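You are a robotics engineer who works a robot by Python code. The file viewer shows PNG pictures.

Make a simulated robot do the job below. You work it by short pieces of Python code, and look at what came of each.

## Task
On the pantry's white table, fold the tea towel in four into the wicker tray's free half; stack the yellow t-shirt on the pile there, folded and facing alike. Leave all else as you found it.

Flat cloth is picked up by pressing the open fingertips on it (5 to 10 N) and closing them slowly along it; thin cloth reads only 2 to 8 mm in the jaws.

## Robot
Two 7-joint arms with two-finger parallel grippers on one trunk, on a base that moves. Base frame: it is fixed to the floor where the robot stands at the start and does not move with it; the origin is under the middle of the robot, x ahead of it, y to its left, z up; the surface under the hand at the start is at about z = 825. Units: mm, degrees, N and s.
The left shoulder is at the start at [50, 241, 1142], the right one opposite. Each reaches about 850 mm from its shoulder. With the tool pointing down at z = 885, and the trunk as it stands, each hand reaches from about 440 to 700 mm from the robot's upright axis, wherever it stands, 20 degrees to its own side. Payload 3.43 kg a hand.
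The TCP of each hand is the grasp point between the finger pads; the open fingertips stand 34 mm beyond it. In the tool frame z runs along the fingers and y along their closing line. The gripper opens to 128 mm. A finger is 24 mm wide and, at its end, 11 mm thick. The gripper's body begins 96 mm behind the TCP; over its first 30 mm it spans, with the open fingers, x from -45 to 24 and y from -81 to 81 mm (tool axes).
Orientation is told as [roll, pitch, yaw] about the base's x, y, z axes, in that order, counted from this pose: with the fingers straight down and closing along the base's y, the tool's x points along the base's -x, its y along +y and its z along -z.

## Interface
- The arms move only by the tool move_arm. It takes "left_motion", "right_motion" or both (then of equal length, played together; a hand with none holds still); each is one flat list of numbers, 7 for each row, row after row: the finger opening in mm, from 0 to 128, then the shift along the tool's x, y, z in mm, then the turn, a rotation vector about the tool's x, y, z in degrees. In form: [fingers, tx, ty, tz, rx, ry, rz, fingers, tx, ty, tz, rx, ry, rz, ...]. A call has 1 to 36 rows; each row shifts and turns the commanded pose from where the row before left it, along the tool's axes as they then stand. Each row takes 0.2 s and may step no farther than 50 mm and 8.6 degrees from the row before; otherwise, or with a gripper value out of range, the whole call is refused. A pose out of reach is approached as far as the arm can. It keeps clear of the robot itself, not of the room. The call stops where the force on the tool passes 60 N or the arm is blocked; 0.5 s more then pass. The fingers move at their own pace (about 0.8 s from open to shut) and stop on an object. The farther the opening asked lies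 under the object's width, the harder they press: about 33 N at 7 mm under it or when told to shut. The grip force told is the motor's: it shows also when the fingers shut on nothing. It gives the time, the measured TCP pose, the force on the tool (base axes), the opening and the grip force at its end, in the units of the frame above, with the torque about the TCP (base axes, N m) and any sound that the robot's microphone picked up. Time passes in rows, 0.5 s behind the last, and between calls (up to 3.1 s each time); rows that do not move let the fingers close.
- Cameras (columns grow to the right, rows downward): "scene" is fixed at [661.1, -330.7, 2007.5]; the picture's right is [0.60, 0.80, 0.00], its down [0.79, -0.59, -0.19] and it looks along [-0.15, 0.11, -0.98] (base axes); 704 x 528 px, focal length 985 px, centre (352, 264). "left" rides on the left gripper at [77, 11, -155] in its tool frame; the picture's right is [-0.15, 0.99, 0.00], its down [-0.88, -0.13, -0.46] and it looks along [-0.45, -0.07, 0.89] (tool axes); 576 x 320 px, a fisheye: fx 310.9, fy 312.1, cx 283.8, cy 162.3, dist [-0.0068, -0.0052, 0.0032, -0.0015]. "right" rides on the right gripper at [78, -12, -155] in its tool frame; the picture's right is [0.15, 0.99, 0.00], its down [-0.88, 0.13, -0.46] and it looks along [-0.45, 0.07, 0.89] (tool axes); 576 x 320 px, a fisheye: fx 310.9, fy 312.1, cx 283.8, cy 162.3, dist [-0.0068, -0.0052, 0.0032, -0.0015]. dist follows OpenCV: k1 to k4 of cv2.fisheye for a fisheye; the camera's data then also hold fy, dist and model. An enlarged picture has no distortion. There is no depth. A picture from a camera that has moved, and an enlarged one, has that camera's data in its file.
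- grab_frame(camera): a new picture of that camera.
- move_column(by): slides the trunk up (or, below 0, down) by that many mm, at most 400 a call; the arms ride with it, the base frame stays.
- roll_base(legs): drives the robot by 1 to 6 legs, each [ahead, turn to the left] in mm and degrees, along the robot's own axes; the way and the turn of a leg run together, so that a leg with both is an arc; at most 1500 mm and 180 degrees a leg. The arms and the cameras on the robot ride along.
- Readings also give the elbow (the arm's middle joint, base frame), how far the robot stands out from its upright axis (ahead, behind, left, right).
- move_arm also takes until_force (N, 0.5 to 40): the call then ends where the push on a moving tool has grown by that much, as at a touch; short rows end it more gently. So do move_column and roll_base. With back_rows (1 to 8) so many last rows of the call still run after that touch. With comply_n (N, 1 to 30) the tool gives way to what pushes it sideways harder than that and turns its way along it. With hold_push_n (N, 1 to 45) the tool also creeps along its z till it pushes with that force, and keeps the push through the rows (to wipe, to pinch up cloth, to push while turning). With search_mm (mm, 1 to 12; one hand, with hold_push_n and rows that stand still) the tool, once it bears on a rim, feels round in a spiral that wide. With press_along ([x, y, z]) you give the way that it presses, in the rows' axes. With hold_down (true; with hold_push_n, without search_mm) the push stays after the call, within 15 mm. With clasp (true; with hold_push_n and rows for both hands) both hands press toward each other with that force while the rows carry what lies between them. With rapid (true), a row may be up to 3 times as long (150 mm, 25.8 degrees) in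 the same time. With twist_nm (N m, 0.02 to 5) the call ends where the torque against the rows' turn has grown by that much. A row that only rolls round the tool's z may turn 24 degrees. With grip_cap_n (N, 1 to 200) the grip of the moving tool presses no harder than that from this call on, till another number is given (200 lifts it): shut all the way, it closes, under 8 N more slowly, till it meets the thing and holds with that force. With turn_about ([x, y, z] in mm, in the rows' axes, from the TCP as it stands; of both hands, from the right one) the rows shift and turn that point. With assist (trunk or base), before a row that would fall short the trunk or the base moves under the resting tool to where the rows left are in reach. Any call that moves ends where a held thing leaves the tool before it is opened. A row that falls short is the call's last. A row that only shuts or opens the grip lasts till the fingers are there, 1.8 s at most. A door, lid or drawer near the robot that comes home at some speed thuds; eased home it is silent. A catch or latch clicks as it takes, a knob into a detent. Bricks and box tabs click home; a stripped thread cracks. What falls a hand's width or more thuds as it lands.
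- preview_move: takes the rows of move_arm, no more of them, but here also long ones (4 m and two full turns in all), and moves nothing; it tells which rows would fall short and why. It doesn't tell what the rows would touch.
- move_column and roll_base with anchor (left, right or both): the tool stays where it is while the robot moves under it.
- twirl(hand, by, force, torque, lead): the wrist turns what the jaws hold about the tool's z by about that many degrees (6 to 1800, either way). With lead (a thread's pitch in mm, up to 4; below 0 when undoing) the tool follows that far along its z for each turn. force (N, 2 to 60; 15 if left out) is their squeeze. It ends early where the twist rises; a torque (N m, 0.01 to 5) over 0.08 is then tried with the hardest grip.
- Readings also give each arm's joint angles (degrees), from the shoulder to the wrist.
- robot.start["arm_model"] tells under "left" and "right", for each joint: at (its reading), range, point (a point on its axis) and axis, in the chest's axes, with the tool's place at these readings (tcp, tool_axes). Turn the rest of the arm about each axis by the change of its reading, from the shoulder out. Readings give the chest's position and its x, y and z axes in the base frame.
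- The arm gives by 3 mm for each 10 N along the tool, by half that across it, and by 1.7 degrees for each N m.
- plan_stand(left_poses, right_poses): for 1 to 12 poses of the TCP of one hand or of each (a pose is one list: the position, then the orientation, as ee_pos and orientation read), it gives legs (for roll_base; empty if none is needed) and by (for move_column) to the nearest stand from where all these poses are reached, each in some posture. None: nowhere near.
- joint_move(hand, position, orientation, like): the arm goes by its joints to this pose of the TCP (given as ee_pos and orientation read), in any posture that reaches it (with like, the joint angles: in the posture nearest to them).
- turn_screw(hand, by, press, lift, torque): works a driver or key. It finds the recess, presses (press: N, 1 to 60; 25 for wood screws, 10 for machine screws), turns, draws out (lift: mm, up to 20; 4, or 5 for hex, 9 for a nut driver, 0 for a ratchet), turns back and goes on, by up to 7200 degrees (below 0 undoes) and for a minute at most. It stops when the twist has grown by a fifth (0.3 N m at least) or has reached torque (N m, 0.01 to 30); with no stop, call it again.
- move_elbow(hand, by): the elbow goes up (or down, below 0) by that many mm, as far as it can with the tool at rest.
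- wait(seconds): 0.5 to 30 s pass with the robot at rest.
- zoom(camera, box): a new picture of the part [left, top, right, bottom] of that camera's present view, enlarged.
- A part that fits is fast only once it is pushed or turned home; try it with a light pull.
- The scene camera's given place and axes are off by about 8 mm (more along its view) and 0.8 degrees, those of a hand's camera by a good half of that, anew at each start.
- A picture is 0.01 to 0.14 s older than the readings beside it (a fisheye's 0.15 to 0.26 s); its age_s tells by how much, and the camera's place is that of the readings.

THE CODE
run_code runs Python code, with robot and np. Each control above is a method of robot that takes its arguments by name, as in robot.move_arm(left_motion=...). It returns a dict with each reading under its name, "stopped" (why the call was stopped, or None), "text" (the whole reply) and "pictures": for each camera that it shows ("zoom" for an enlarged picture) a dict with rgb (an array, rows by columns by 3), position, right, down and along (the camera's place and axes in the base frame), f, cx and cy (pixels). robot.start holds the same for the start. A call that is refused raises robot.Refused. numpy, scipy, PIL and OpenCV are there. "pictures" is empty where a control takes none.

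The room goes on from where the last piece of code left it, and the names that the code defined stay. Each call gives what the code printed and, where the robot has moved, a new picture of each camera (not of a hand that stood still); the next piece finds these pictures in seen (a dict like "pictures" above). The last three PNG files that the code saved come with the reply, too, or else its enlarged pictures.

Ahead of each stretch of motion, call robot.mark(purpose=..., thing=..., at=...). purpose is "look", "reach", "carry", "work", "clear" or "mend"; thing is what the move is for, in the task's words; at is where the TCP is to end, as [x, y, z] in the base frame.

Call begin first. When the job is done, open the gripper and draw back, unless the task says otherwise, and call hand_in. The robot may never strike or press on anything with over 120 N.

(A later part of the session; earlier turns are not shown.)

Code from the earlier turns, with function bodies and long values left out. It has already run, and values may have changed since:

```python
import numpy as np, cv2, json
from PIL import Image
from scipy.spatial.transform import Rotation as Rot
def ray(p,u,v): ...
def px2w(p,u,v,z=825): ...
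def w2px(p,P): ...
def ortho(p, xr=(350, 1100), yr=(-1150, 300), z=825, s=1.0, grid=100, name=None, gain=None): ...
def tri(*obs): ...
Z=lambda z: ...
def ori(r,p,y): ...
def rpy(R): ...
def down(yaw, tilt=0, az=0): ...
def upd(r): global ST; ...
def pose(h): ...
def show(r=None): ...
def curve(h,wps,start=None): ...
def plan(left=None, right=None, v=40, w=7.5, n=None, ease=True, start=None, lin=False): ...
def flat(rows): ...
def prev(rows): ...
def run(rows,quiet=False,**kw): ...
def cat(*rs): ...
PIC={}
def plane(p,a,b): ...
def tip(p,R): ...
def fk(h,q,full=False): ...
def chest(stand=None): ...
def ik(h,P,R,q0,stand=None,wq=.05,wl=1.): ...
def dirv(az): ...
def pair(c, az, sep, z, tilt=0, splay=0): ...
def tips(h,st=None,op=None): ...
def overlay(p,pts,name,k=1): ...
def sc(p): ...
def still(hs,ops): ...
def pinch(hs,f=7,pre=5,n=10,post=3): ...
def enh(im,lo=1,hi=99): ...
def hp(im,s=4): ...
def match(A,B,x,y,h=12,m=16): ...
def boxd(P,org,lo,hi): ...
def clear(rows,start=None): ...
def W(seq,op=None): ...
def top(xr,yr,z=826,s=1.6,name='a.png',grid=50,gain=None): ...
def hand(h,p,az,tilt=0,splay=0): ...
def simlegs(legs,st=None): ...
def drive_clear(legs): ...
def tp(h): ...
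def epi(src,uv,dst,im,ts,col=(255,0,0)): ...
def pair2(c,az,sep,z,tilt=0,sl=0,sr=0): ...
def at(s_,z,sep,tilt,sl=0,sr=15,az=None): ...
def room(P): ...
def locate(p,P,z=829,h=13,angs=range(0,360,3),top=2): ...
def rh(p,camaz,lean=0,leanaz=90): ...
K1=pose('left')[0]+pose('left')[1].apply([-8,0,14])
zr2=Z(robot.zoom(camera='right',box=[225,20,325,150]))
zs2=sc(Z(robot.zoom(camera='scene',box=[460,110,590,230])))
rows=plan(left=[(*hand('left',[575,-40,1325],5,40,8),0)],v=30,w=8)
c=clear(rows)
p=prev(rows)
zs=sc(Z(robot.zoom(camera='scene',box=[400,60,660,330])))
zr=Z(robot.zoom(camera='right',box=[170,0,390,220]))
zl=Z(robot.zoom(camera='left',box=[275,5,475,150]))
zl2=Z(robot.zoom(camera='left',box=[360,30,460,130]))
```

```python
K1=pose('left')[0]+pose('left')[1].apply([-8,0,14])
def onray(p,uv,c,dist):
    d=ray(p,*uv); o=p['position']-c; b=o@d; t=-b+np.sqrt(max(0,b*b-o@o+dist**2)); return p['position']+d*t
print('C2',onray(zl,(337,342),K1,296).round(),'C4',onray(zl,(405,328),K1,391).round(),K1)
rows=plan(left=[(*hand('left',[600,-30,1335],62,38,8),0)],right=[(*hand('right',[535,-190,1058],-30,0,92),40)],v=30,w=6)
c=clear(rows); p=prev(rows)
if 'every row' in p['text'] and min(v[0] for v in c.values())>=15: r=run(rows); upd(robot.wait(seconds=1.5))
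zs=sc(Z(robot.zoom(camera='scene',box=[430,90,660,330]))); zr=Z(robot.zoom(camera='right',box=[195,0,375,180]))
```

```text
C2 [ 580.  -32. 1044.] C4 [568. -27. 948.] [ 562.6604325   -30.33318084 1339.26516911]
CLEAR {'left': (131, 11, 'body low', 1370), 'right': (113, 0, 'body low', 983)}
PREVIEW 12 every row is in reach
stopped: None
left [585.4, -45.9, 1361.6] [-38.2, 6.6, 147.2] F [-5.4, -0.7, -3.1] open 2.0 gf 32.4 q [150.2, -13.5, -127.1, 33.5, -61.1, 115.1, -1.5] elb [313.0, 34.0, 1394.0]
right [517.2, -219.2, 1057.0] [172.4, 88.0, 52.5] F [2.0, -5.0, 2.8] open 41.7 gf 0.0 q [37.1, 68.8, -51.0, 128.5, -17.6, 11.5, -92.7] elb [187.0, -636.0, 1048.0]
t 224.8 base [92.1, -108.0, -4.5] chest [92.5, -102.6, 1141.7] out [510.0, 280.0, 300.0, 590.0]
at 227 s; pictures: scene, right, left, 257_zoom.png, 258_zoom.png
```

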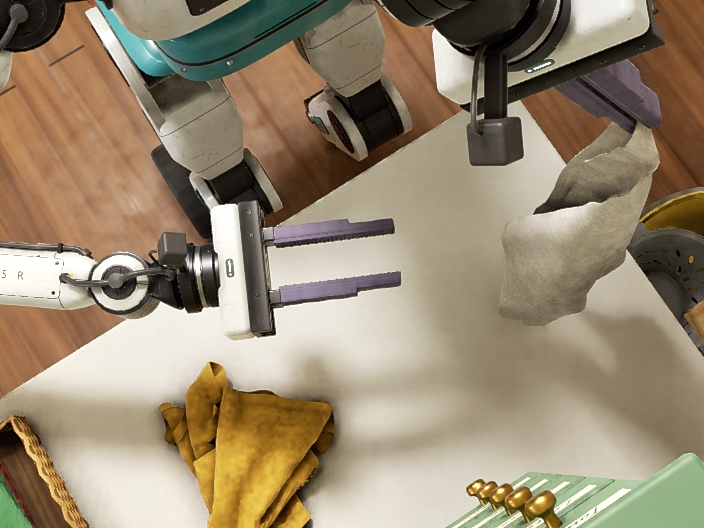

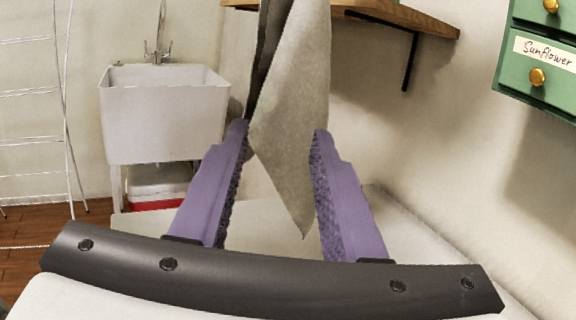

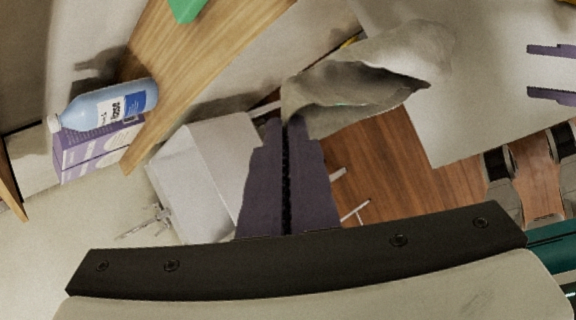

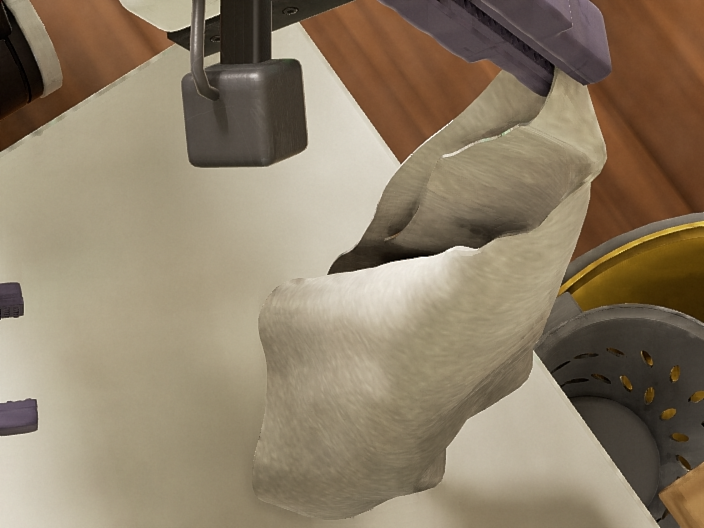

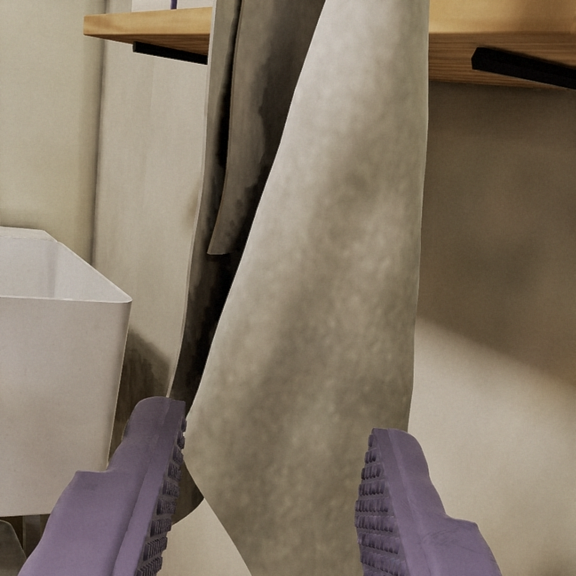

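```python
K2,e=tri((zr,209,253),(zs,385,240)); print(K2,e,np.linalg.norm(K2-pose('left')[0]))
zl=Z(robot.zoom(camera='left',box=[350,30,450,130])); Image.fromarray(enh(zl['rgb'])).save('a.png')
for zz in (1065,):
    print('outer flap edge',[px2w(zs,*uv,zz).round() for uv in [(355,248),(375,215),(330,272)]],'lobe',[px2w(zs,*uv,zz).round() for uv in [(330,276),(400,262),(270,300)]])
im=enh(zs['rgb']).copy()
for uv,col in [((209,253),(255,0,0)),((192,258),(0,0,255)),((243,254),(0,160,0))]:
    d=ray(zr,*uv)
    for t in range(280,460,10):
        P=zr['position']+d*t; u,v=w2px(zs,P); cv2.circle(im,(int(u),int(v)),2,col,-1)
        if t%50==0: cv2.putText(im,'%d'%t,(int(u)+4,int(v)),0,.4,col,1)
    print([(zr['position']+d*t).round() for t in (300,350,400)])
Image.fromarray(im).save('b.png')
zr2=Z(robot.zoom(camera='right',box=[225,30,305,130])); Image.fromarray(np.clip(zr2['rgb']*1.9,0,255).astype(np.uint8)).save('c.png')
```

```text
[ 589.3  -34.2 1076. ] [0.6, 0.6] 285.65960512470093
outer flap edge [array([ 584.,  -44., 1065.]), array([ 577.,  -27., 1065.]), array([ 586.,  -60., 1065.])] lobe [array([ 587.,  -61., 1065.]), array([ 601.,  -32., 1065.]), array([ 580.,  -89., 1065.])]
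[array([ 562.,  -86., 1085.]), array([ 585.,  -42., 1077.]), array([ 607.,    2., 1070.])]
[array([ 558.,  -84., 1083.]), array([ 579.,  -40., 1075.]), array([ 600.,    5., 1067.])]
[array([ 572.,  -91., 1086.]), array([ 596.,  -48., 1079.]), array([ 620.,   -4., 1072.])]
at 227 s; pictures: a.png, b.png, c.png
```

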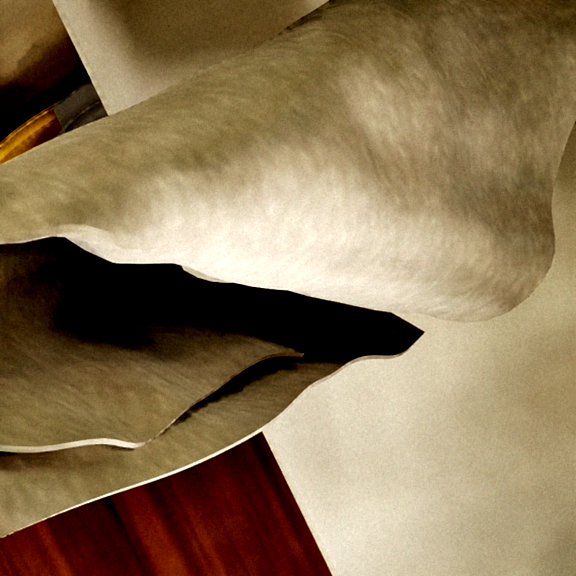

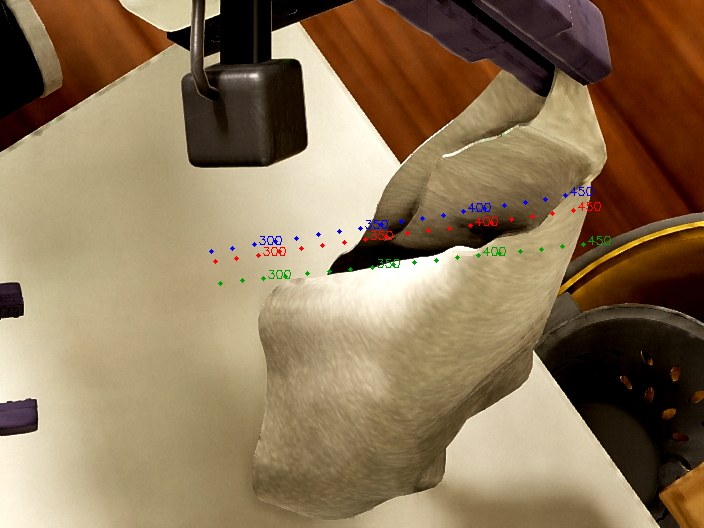

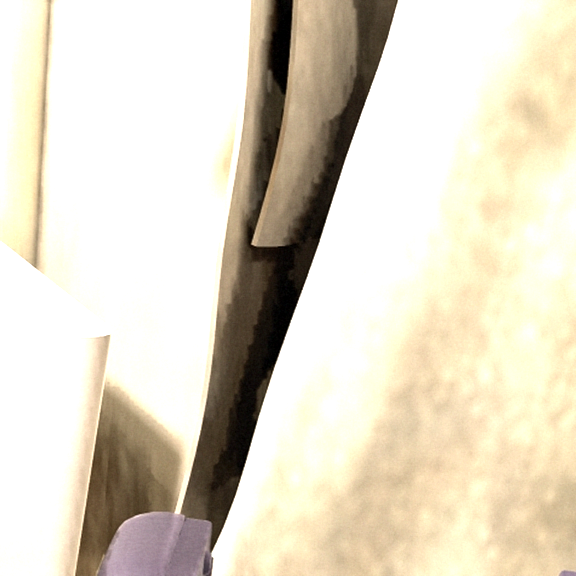

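```python
f_=dirv(62); rt=dirv(-28)
rows=plan(right=[(*hand('right',K2-75*f_+2*rt+[0,0,-19],-28,0,92),3),(*hand('right',K2-14*f_+3*rt+[0,0,-19],-28,0,92),3)],v=18)
rows['right'][:,0]=3
p=prev(rows)
if 'every row' in p['text']: r=run(rows)
zr2=Z(robot.zoom(camera='right',box=[230,40,340,160])); Image.fromarray(np.clip(zr2['rgb']*1.5,0,255).astype(np.uint8)).save('c.png')
zs=sc(Z(robot.zoom(camera='scene',box=[490,130,620,250])))
Image.fromarray(zs['rgb']).save('b.png')
```

```text
PREVIEW 10 every row is in reach
stopped: None
left [585.5, -45.9, 1361.4] [-38.2, 6.5, 147.1] F [-4.8, -1.0, -3.4] open 2.0 gf 32.9 q [150.2, -13.4, -126.9, 33.6, -61.2, 115.1, -1.4] elb [313.0, 34.0, 1394.0]
right [569.1, -78.3, 1055.5] [-175.7, 88.0, 66.2] F [0.3, -3.5, 1.9] open 3.5 gf 0.1 q [66.0, 42.4, -80.7, 117.0, -23.0, -6.5, -86.0] elb [330.0, -558.0, 1046.0]
t 229.2 base [92.1, -108.1, -4.5] chest [92.6, -102.7, 1141.7] out [510.0, 280.0, 300.0, 500.0]
at 230 s; pictures: scene, right, c.png, b.png
```

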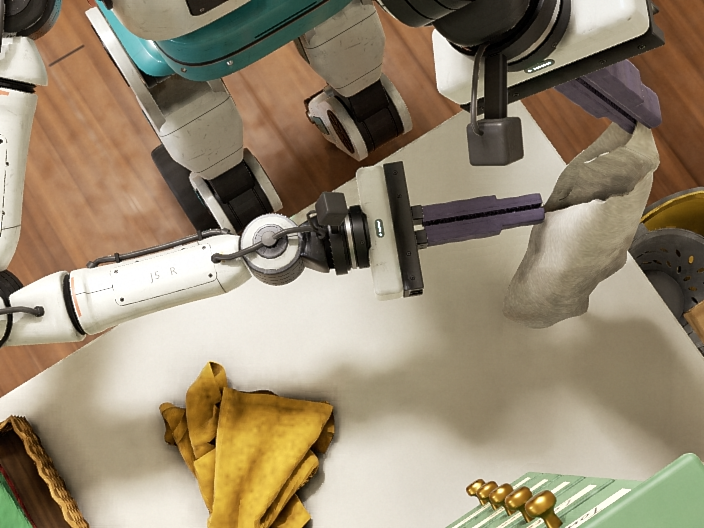

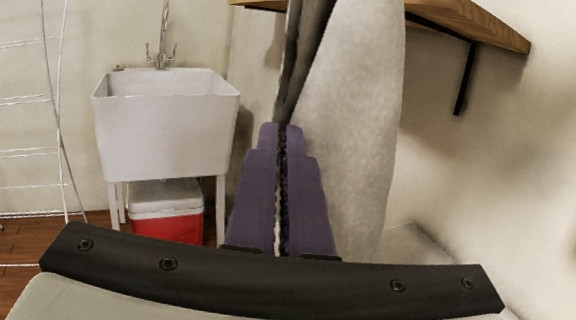

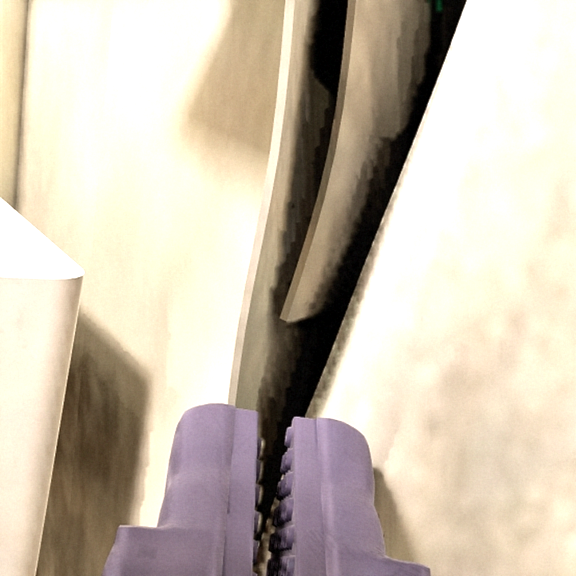

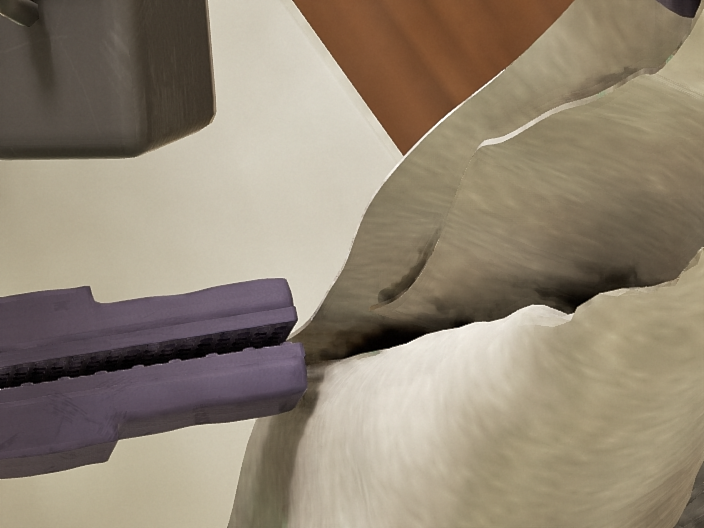

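```python
zlA=zl
print('C4 before',tri((zlA,424,332),(PIC['zsA'] if 'zsA' in PIC else zs,330,272)) if False else onray(zlA,(424,332),pose('left')[0]+pose('left')[1].apply([-8,0,14]),391).round())
print('C2 before',onray(zlA,(303,354),pose('left')[0]+pose('left')[1].apply([-8,0,14]),np.linalg.norm(K2-pose('left')[0]-pose('left')[1].apply([-8,0,14]))).round())
print('lobe low', [(zr['position']+ray(zr,188,445)*t).round() for t in (300,320,340)],'flap low',[(zr['position']+ray(zr,176,520)*t).round() for t in (350,370,390)])
zl=Z(robot.zoom(camera='left',box=[350,30,470,130])); Image.fromarray(enh(zl['rgb'])).save('a.png')
```

```text
C4 before [582. -34. 959.]
C2 before [ 593.  -35. 1076.]
lobe low [array([ 555., -100., 1023.]), array([ 564.,  -84., 1016.]), array([ 572.,  -67., 1009.])] flap low [array([570., -69., 978.]), array([578., -53., 969.]), array([586., -36., 961.])]
at 230 s; pictures: a.png
```

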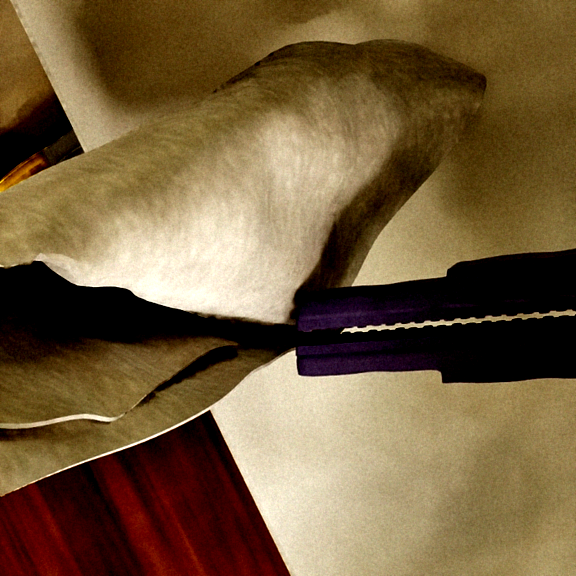

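```python
T0=tp('right')
rows=plan(right=[(*hand('right',T0+38*rt+4*f_,-28,0,92),76)],n=7,ease=False)
r=run(rows); upd(robot.wait(seconds=0.8))
zr2=Z(robot.zoom(camera='right',box=[190,20,370,190])); Image.fromarray(np.clip(zr2['rgb']*1.4,0,255).astype(np.uint8)).save('c.png')
zs=sc(Z(robot.zoom(camera='scene',box=[490,130,670,300])))
Image.fromarray(zs['rgb']).save('b.png')
```

```text
stopped: None
left [585.6, -45.8, 1361.4] [-38.2, 6.5, 147.1] F [-4.9, -0.9, -3.4] open 2.0 gf 32.9 q [150.2, -13.4, -127.0, 33.6, -61.2, 115.1, -1.4] elb [313.0, 34.0, 1394.0]
right [604.7, -92.1, 1055.6] [-177.6, 88.0, 64.6] F [0.4, -4.3, 2.9] open 76.4 gf 0.0 q [65.4, 41.3, -77.5, 109.2, -23.3, 1.2, -85.2] elb [333.0, -554.0, 1043.0]
t 231.5 base [92.1, -108.0, -4.5] chest [92.7, -102.6, 1141.7] out [570.0, 280.0, 300.0, 500.0]
at 234 s; pictures: scene, right, c.png, b.png
```

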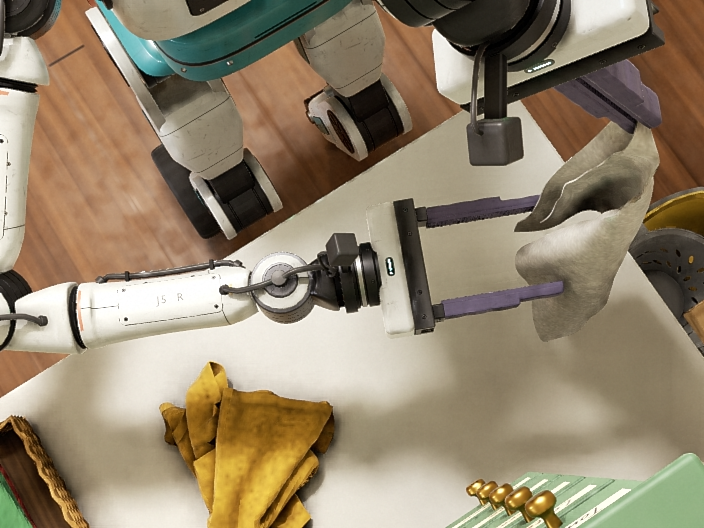

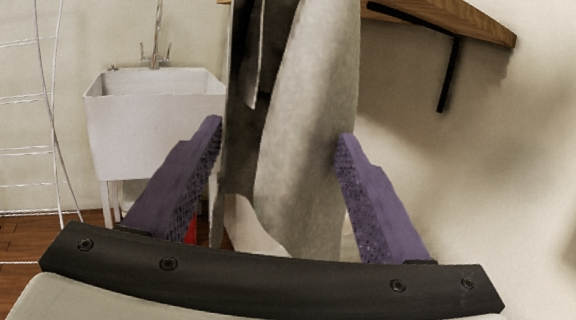

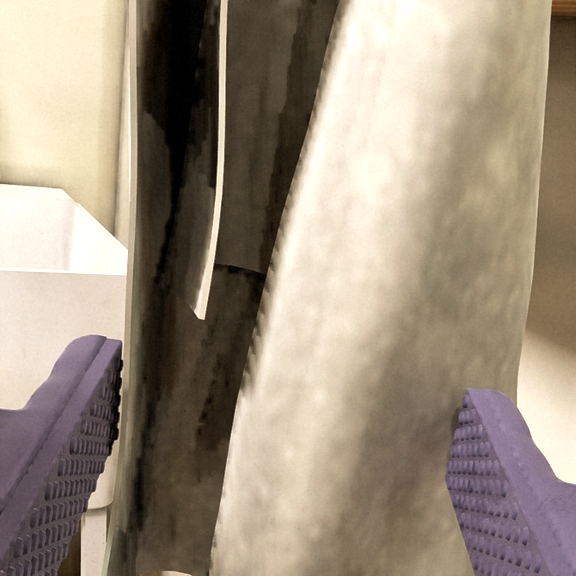

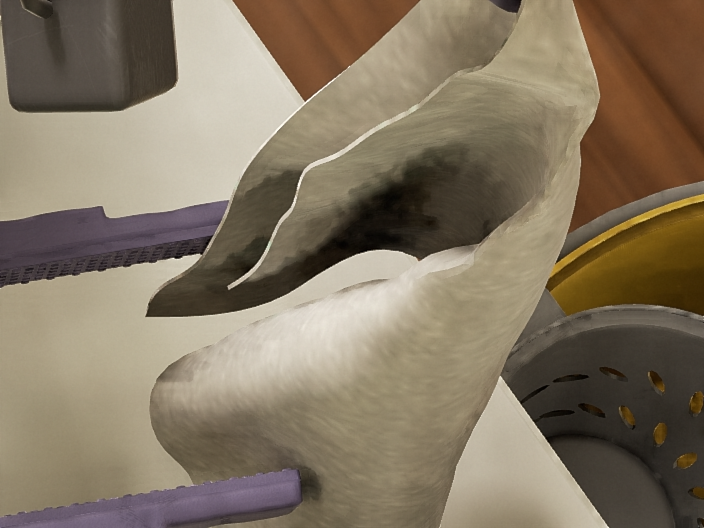

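```python
K2,e=tri((zr2,203,319),(zs,228,288)); print(K2,e)
T0=tp('right')
rows=plan(right=[(*hand('right',T0-50*f_+[0,0,10],-28,0,92),76),(*hand('right',K2-62*f_+[0,0,9],-28,0,92),14)],v=16)
r=run(rows); upd(robot.wait(seconds=1.2))
zr2=Z(robot.zoom(camera='right',box=[215,20,355,160])); Image.fromarray(np.clip(zr2['rgb']*1.5,0,255).astype(np.uint8)).save('c.png')
zs=sc(Z(robot.zoom(camera='scene',box=[470,130,640,280])))
Image.fromarray(zs['rgb']).save('b.png')
```

```text
[ 595.7  -63.6 1076.7] [1.6, 1.6]
stopped: None
left [585.6, -45.8, 1361.3] [-38.2, 6.5, 147.1] F [-4.8, -0.9, -3.4] open 2.0 gf 32.7 q [150.1, -13.4, -127.0, 33.6, -61.2, 115.1, -1.4] elb [313.0, 34.0, 1394.0]
right [550.2, -147.9, 1084.4] [-174.6, 88.2, 67.3] F [2.3, -3.8, 1.9] open 14.0 gf 0.1 q [66.5, 56.7, -76.2, 123.9, -21.9, 1.1, -81.9] elb [276.0, -608.0, 1072.0]
t 235.9 base [92.1, -108.1, -4.5] chest [92.7, -102.6, 1141.7] out [510.0, 280.0, 300.0, 550.0]
at 239 s; pictures: scene, right, c.png, b.png
```

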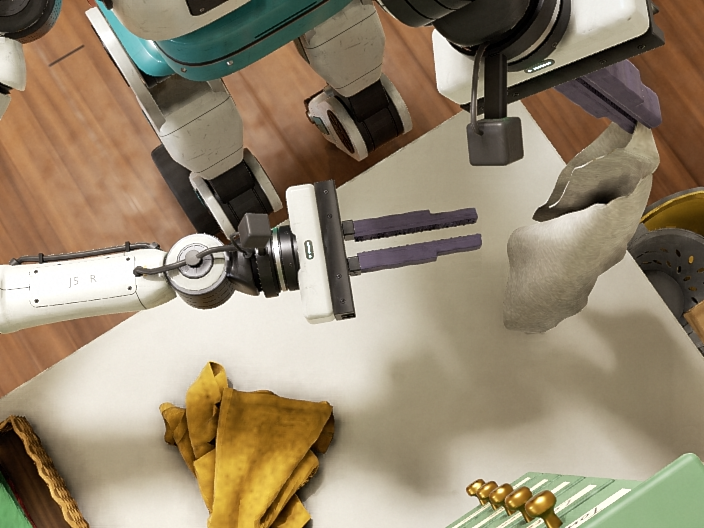

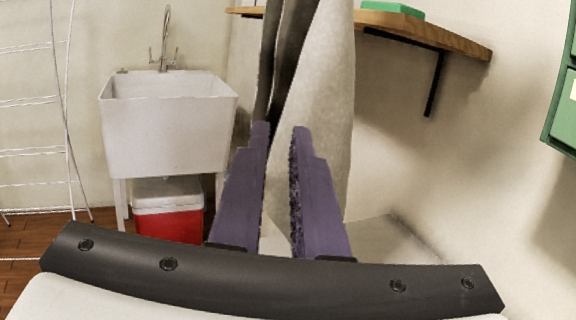

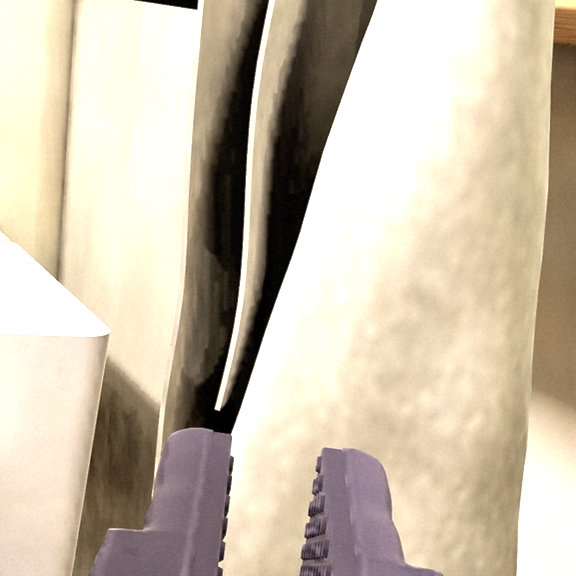

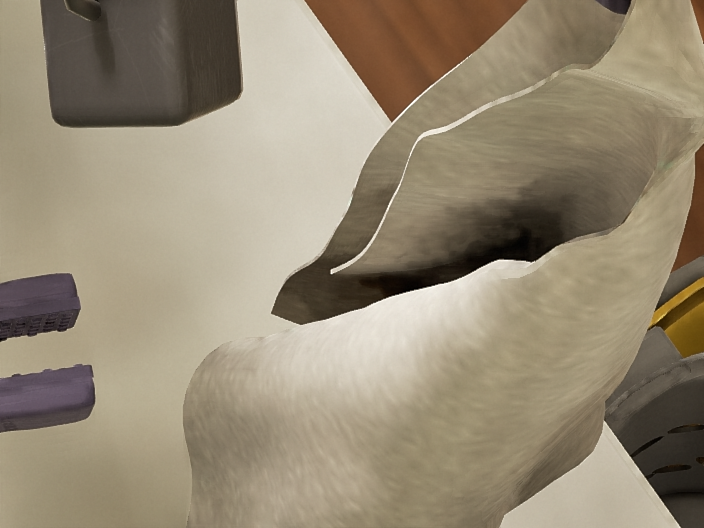

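```python
K2,e=tri((zr2,218,409),(zs,331,272)); print(K2,e)
def match_curve(pa,uva,pb,poly):
    poly=np.array(poly,float); t=np.linspace(0,len(poly)-1,300); C=np.stack([np.interp(t,np.arange(len(poly)),poly[:,i]) for i in (0,1)],1)
    res=[tri((pa,*uva),(pb,*c)) for c in C]; i=int(np.argmin([r_[1][0] for r_ in res])); return res[i][0],res[i][1][0],C[i].round()
edge2=[(331,272),(355,260),(375,237),(395,195),(408,155),(420,137)]
edge4=[(272,314),(288,277),(322,255),(340,218),(352,195),(368,155),(390,125)]
for uv in [(230,360),(241,300),(246,220)]: print('short',match_curve(zr2,uv,zs,edge2))
for uv in [(163,420),(175,350),(184,290),(188,220)]: print('long',match_curve(zr2,uv,zs,edge4))
for zz in (1075,1095): print('lobe',[px2w(zs,*uv,zz).round() for uv in [(220,345),(300,324),(400,293),(500,261)]])
for uv in [(240,405),(258,350),(278,290)]: print('lobe ray',[(zr2['position']+ray(zr2,*uv)*t).round() for t in (240,270,300)])
```

```text
[ 589.8  -47.2 1076.3] [0.7, 0.7]
short (array([ 592.5,  -43.6, 1087.3]), 0.0, array([355., 260.]))
short (array([ 592.9,  -44.6, 1101.7]), 0.0, array([364., 250.]))
short (array([ 592.1,  -43.5, 1119.3]), 0.0, array([379., 228.]))
long (array([ 580.5,  -36.1, 1070.2]), 0.0, array([336., 226.]))
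long (array([ 580.5,  -38.7, 1088.2]), 0.0, array([342., 215.]))
long (array([ 580.3,  -40.4, 1102.5]), 0.0, array([347., 204.]))
long (array([ 579.3,  -40.8, 1118. ]), 0.0, array([355., 186.]))
lobe [array([ 588.,  -85., 1075.]), array([ 597.,  -63., 1075.]), array([ 606.,  -36., 1075.]), array([ 616.,   -8., 1075.])]
lobe [array([ 590.,  -90., 1095.]), array([ 598.,  -69., 1095.]), array([ 608.,  -42., 1095.]), array([ 617.,  -15., 1095.])]
lobe ray [array([ 577.,  -80., 1089.]), array([ 591.,  -55., 1080.]), array([ 604.,  -30., 1072.])]
lobe ray [array([ 580.,  -79., 1100.]), array([ 594.,  -53., 1093.]), array([ 608.,  -28., 1085.])]
lobe ray [array([ 583.,  -78., 1112.]), array([ 598.,  -52., 1106.]), array([ 613.,  -26., 1100.])]
at 239 s; pictures: none, as the robot has not moved
```

```python
mt=w2px(zr2,tips('right')); print(mt.round())
obs=np.array([277.,441]); mod=(mt[1]+mt[5])/2; print(mod, 'offset mm',(obs-mod)*np.linalg.norm(tp('right')-zr2['position'])/zr2['f'])
f_=dirv(59); rt=dirv(-31); E=np.array([592,-44.5,1086.])
dx=(obs-mod)[0]*np.linalg.norm(tp('right')-zr2['position'])/zr2['f']
rows=plan(right=[(*hand('right',E-40*f_-dx*rt,-31,0,95),7),(*hand('right',E-9*f_-dx*rt,-31,0,95),7)],v=14); rows['right'][:,0]=7
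r=run(rows)
zr2=Z(robot.zoom(camera='right',box=[235,65,335,165])); Image.fromarray(np.clip(zr2['rgb']*1.5,0,255).astype(np.uint8)).save('c.png')
zs=sc(Z(robot.zoom(camera='scene',box=[500,150,610,250])))
Image.fromarray(zs['rgb']).save('b.png')
```

```text
[[231. 548.]
 [249. 422.]
 [185. 413.]
 [170. 540.]
 [308. 558.]
 [330. 433.]
 [392. 442.]
 [367. 566.]]
[289.09596826 427.6552107 ] offset mm [-2.13429682  2.3546475 ]
stopped: None
left [585.5, -45.9, 1361.4] [-38.1, 6.6, 147.1] F [-4.7, -2.8, -3.4] open 2.0 gf 33.1 q [150.2, -13.3, -126.9, 33.9, -61.1, 115.0, -1.3] elb [313.0, 35.0, 1395.0]
right [571.2, -82.3, 1083.4] [177.5, 85.2, 56.5] F [0.7, -4.1, 3.0] open 6.2 gf 0.1 q [64.9, 42.3, -77.1, 119.5, -17.6, -10.7, -91.8] elb [329.0, -558.0, 1043.0]
t 240.5 base [92.1, -108.0, -4.5] chest [92.6, -102.6, 1142.1] out [510.0, 280.0, 300.0, 500.0]
at 242 s; pictures: scene, right, c.png, b.png
```

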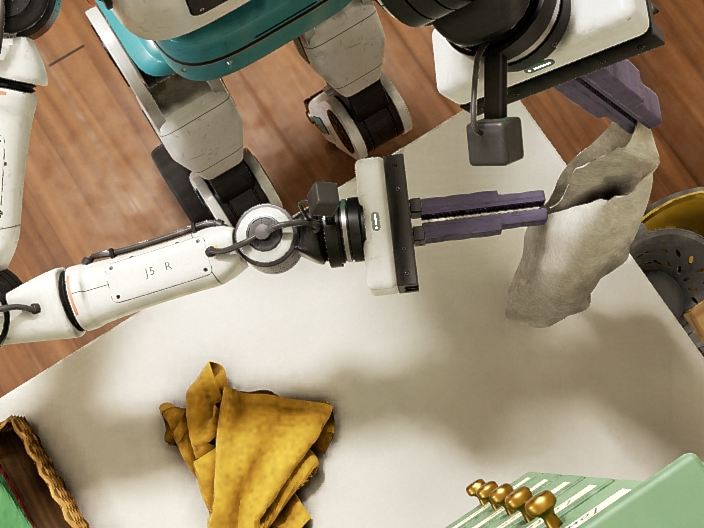

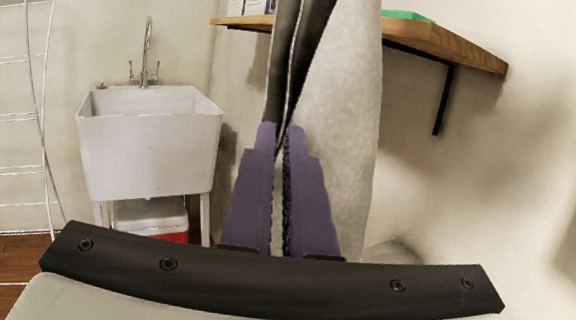

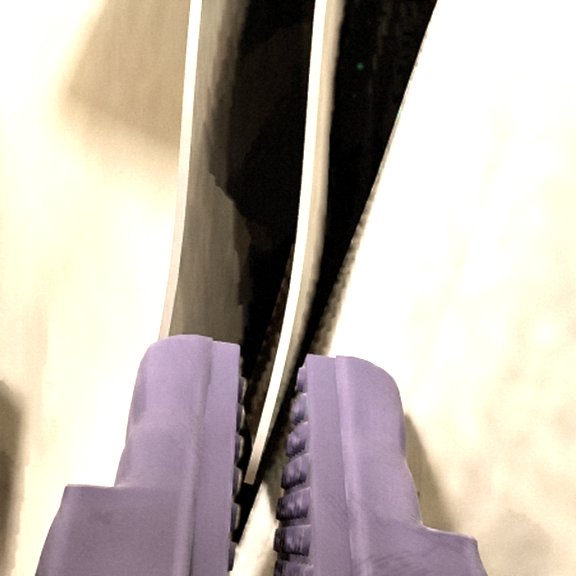

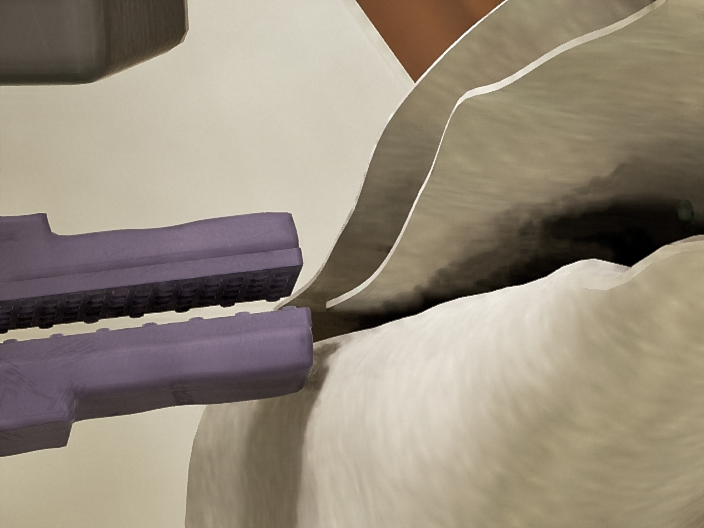

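```python
A=plan(right=[(*hand('right',E+6*f_-dx*rt+[0,0,1],-31,0,95),7)],n=3,ease=False)
B=plan(right=[(*hand('right',E+23*f_+(2-dx)*rt+[0,0,3],-31,0,95),16)],n=3,ease=False,start={'right':hand('right',E+6*f_-dx*rt+[0,0,1],-31,0,95)})
B['right'][:,0]=[13,13,19]
r=run(cat(A,B))
zr2=Z(robot.zoom(camera='right',box=[235,65,335,165])); Image.fromarray(np.clip(zr2['rgb']*1.5,0,255).astype(np.uint8)).save('c.png')
zs=sc(Z(robot.zoom(camera='scene',box=[500,150,610,250])))
Image.fromarray(zs['rgb']).save('b.png')
```

```text
stopped: None
left [585.7, -45.7, 1361.3] [-38.2, 6.5, 147.1] F [-4.6, -2.8, -3.4] open 2.0 gf 33.0 q [150.2, -13.3, -126.9, 33.8, -61.1, 115.0, -1.3] elb [313.0, 35.0, 1395.0]
right [590.8, -56.1, 1086.1] [-178.9, 84.6, 60.2] F [1.2, -5.2, 3.2] open 19.1 gf 0.0 q [66.2, 36.1, -77.6, 113.9, -17.6, -11.2, -91.7] elb [351.0, -533.0, 1040.0]
t 243.6 base [92.1, -108.0, -4.5] chest [92.8, -102.6, 1142.2] out [530.0, 280.0, 300.0, 470.0]
at 245 s; pictures: scene, right, c.png, b.png
```

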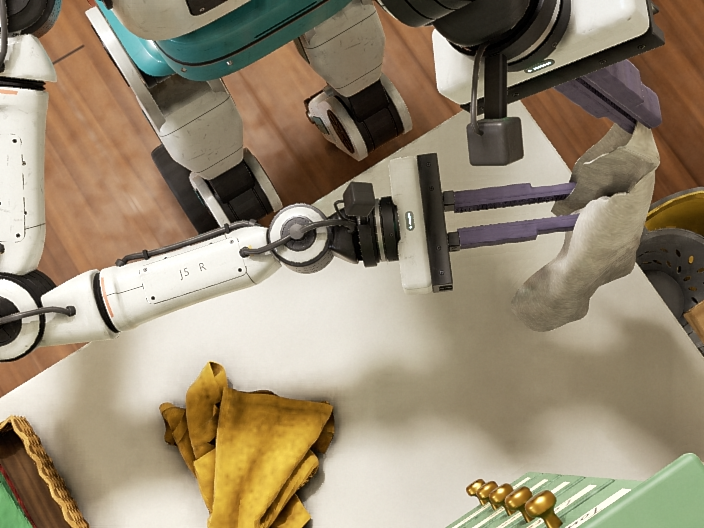

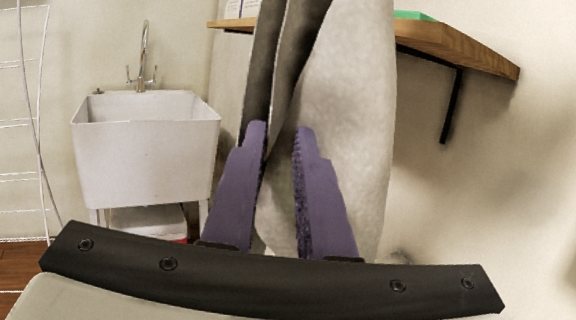

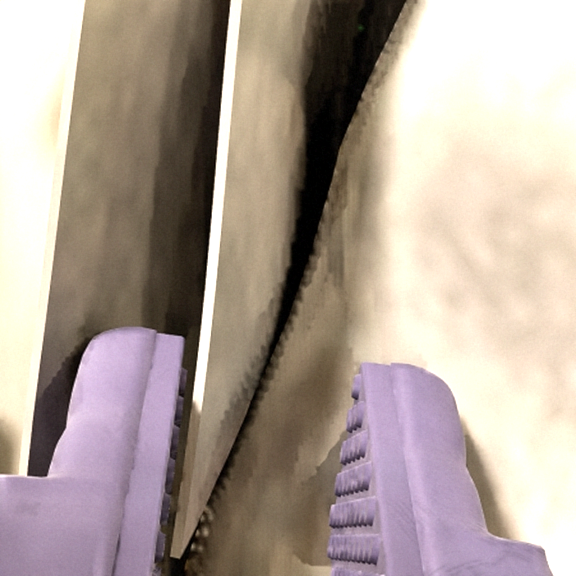

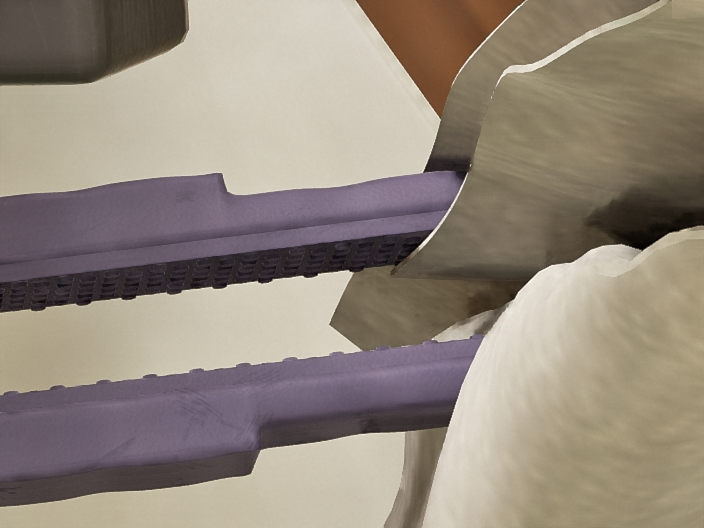

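```python
T0=tp('right')
A=plan(right=[(*hand('right',T0-3*f_-3*rt,-31,0,95),19)],n=1,ease=False); A['right'][:,0]=19
r=run(cat(A,still(['right'],[0,0])))
rows=plan(right=[(*hand('right',T0-60*f_-10*rt+[0,0,22],-25,0,88),0)],v=18)
r=run(rows)
zs=sc(Z(robot.zoom(camera='scene',box=[450,110,670,330])))
```

```text
stopped: None
left [585.6, -45.8, 1361.4] [-38.2, 6.5, 147.2] F [-4.6, -2.8, -3.3] open 2.0 gf 32.5 q [150.2, -13.3, -126.9, 33.8, -61.1, 115.0, -1.3] elb [313.0, 35.0, 1395.0]
right [586.4, -57.8, 1086.4] [176.2, 85.1, 55.3] F [1.0, -3.8, 3.8] open 2.0 gf 15.8 q [67.3, 37.0, -78.7, 115.1, -17.1, -11.8, -91.7] elb [350.0, -535.9, 1046.0]
t 250.1 base [92.1, -108.1, -4.5] chest [92.7, -102.6, 1142.2] out [520.0, 280.0, 300.0, 480.0]
stopped: None
left [585.7, -45.8, 1361.3] [-38.1, 6.5, 147.2] F [-5.1, -2.5, -3.1] open 2.0 gf 32.7 q [150.2, -13.3, -126.9, 33.8, -61.1, 115.1, -1.3] elb [313.0, 35.0, 1395.0]
right [554.6, -103.8, 1112.1] [-6.7, 88.1, -121.9] F [-0.2, -3.4, 3.1] open 2.0 gf 15.6 q [87.2, 49.6, -91.3, 121.5, -5.6, -2.6, -87.5] elb [321.0, -587.0, 1131.0]
t 251.6 base [92.1, -108.0, -4.5] chest [92.7, -102.6, 1142.2] out [510.0, 280.0, 300.0, 520.0]
at 253 s; pictures: scene, right, 288_zoom.png
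```

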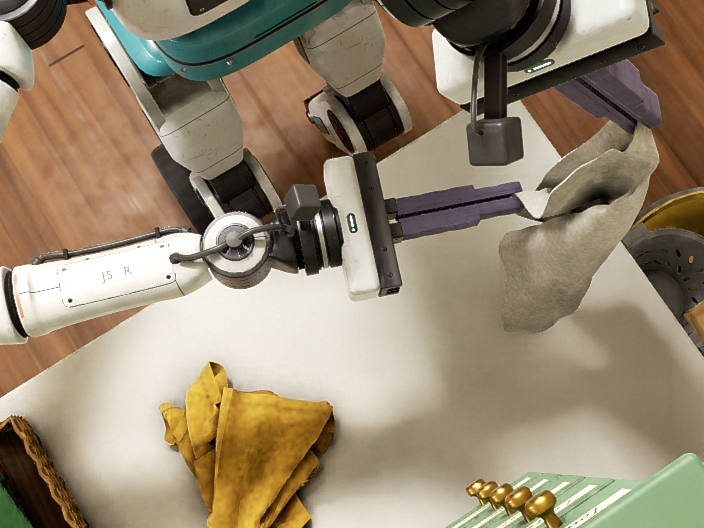

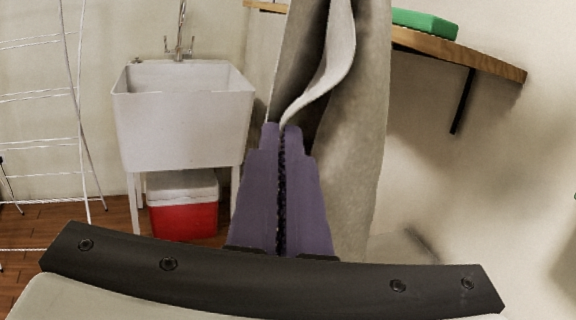

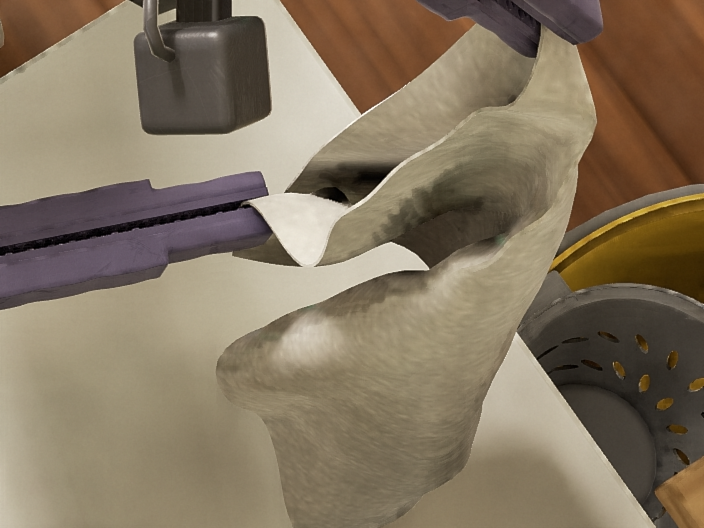

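```python
AZ=22; u=dirv(AZ); Cc=np.array([583,-108,0.])
H=at(-125,1245,272,28,4,8)
rowsH=plan(left=[(*hand('left',[530,-20,1300],40,32,6),0),(*H['left'],0)],right=[(*hand('right',[540,-170,1175],-2,12,55),0),(*H['right'],0)],v=28,w=7)
def seps(rows):
    o={}
    for h,rr in rows.items():
        p,R=pose(h); L=[]
        for x in rr:
            p=p+R.apply(x[1:4]); R=R*Rot.from_rotvec(np.radians(x[4:7])); L.append(p+R.apply([0,0,22]))
        o[h]=np.array(L)
    return np.linalg.norm(o['left']-o['right'],axis=1).round()
print(seps(rowsH)); c=clear(rowsH); p=prev(rowsH)
robot.mark(purpose='work',thing='tea towel',at=[402,-32,1275])
if 'every row' in p['text'] and seps(rowsH).max()<283: r=run(rowsH); upd(robot.wait(seconds=1.0))
```

```text
[234. 224. 215. 208. 204. 203. 204. 209. 217. 227. 240. 255. 268. 275.]
CLEAR {'left': (135, 0, 'body low', 1318), 'right': (128, 5, 'body low', 1069)}
PREVIEW 14 every row is in reach
stopped: None
left [400.9, -32.3, 1275.1] [-28.1, 3.6, 110.1] F [-1.9, 0.2, -3.0] open 2.0 gf 33.1 q [161.0, 24.1, -94.8, 102.8, -49.7, 102.5, 11.9] elb [266.0, 234.0, 1418.0]
right [505.1, -290.8, 1275.6] [28.3, 6.8, -64.3] F [2.7, -0.9, 0.5] open 2.0 gf 16.6 q [153.2, 43.0, -109.5, 93.4, -47.5, 83.8, -67.1] elb [222.0, -553.0, 1354.0]
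t 258.2 base [92.1, -108.0, -4.5] chest [92.7, -102.6, 1142.9] out [460.0, 280.0, 400.0, 510.0]
at 260 s; pictures: scene, right, left
```

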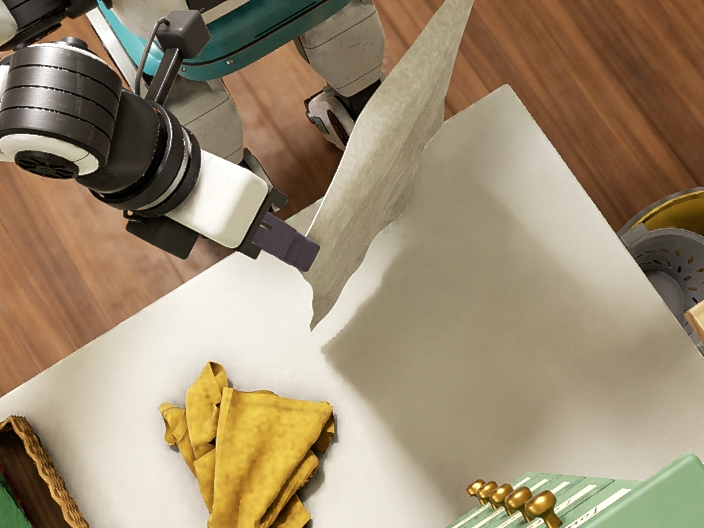

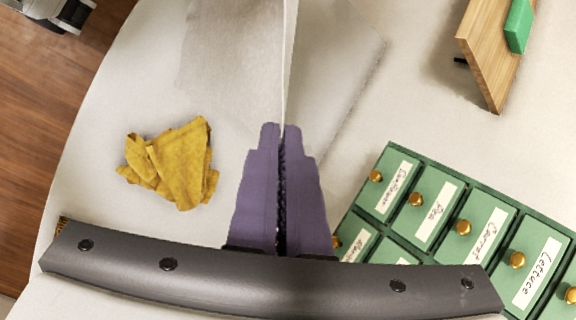

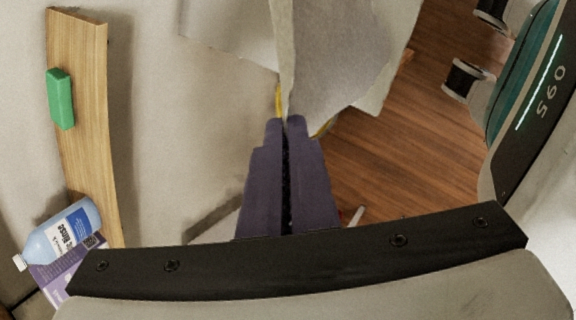

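```python
P,e=tri((seen['right'],176,81),(sc(seen['scene']),312,331)); print(P,e); HL=1245-P[2]; print('hang',HL)
z0=826+HL
seq=[at(-115,z0-2,276,30,4,8),at(-80,z0-22,276,33,4,8),at(20,z0-115,276,46,4,6),at(118,z0-208,276,58,4,4)]
rows=plan(**W(seq,0),v=20); c=clear(rows); p=prev(rows)
if 'every row' in p['text'] and min(v[0] for v in c.values())>=25 and 355<HL<400: r=run(rows)
gl=robot.grab_frame(camera='left')['pictures']['left']; gr=robot.grab_frame(camera='right')['pictures']['right']
a=ortho(gl,xr=(380,780),yr=(-360,100),z=827,s=1.3,grid=50,gain=(40,2.2)); b=ortho(gr,xr=(380,780),yr=(-360,100),z=827,s=1.3,grid=50,gain=(60,1.6))
Image.fromarray(np.hstack([a,b])).save('b.png')
zp=top((380,780),(-360,100),s=1.8,gain=(90,1.6))
```

```text
[ 521.6 -293.   848. ] [1.6, 1.6]
hang 397.0
CLEAR {'left': (167, 18, 'body low', 1014), 'right': (45, 18, 'body low', 1014)}
PREVIEW 19 every row is in reach
stopped: None
left [612.8, 54.7, 1032.5] [-57.9, 2.0, 108.2] F [-4.5, -1.8, -5.3] open 2.0 gf 32.7 q [131.3, 28.3, -129.3, 130.0, -125.1, 83.1, 37.9] elb [391.0, 249.0, 1318.0]
right [717.7, -204.6, 1032.2] [57.7, 2.3, -64.2] F [1.8, -2.9, 1.8] open 2.0 gf 16.3 q [115.2, 32.6, -120.3, 100.6, -127.0, 28.1, -19.5] elb [359.0, -519.0, 1248.0]
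t 264.5 base [92.1, -108.0, -4.5] chest [92.6, -102.7, 1142.1] out [670.0, 280.0, 440.0, 460.0]
at 265 s; pictures: scene, right, left, b.png, a.png
```

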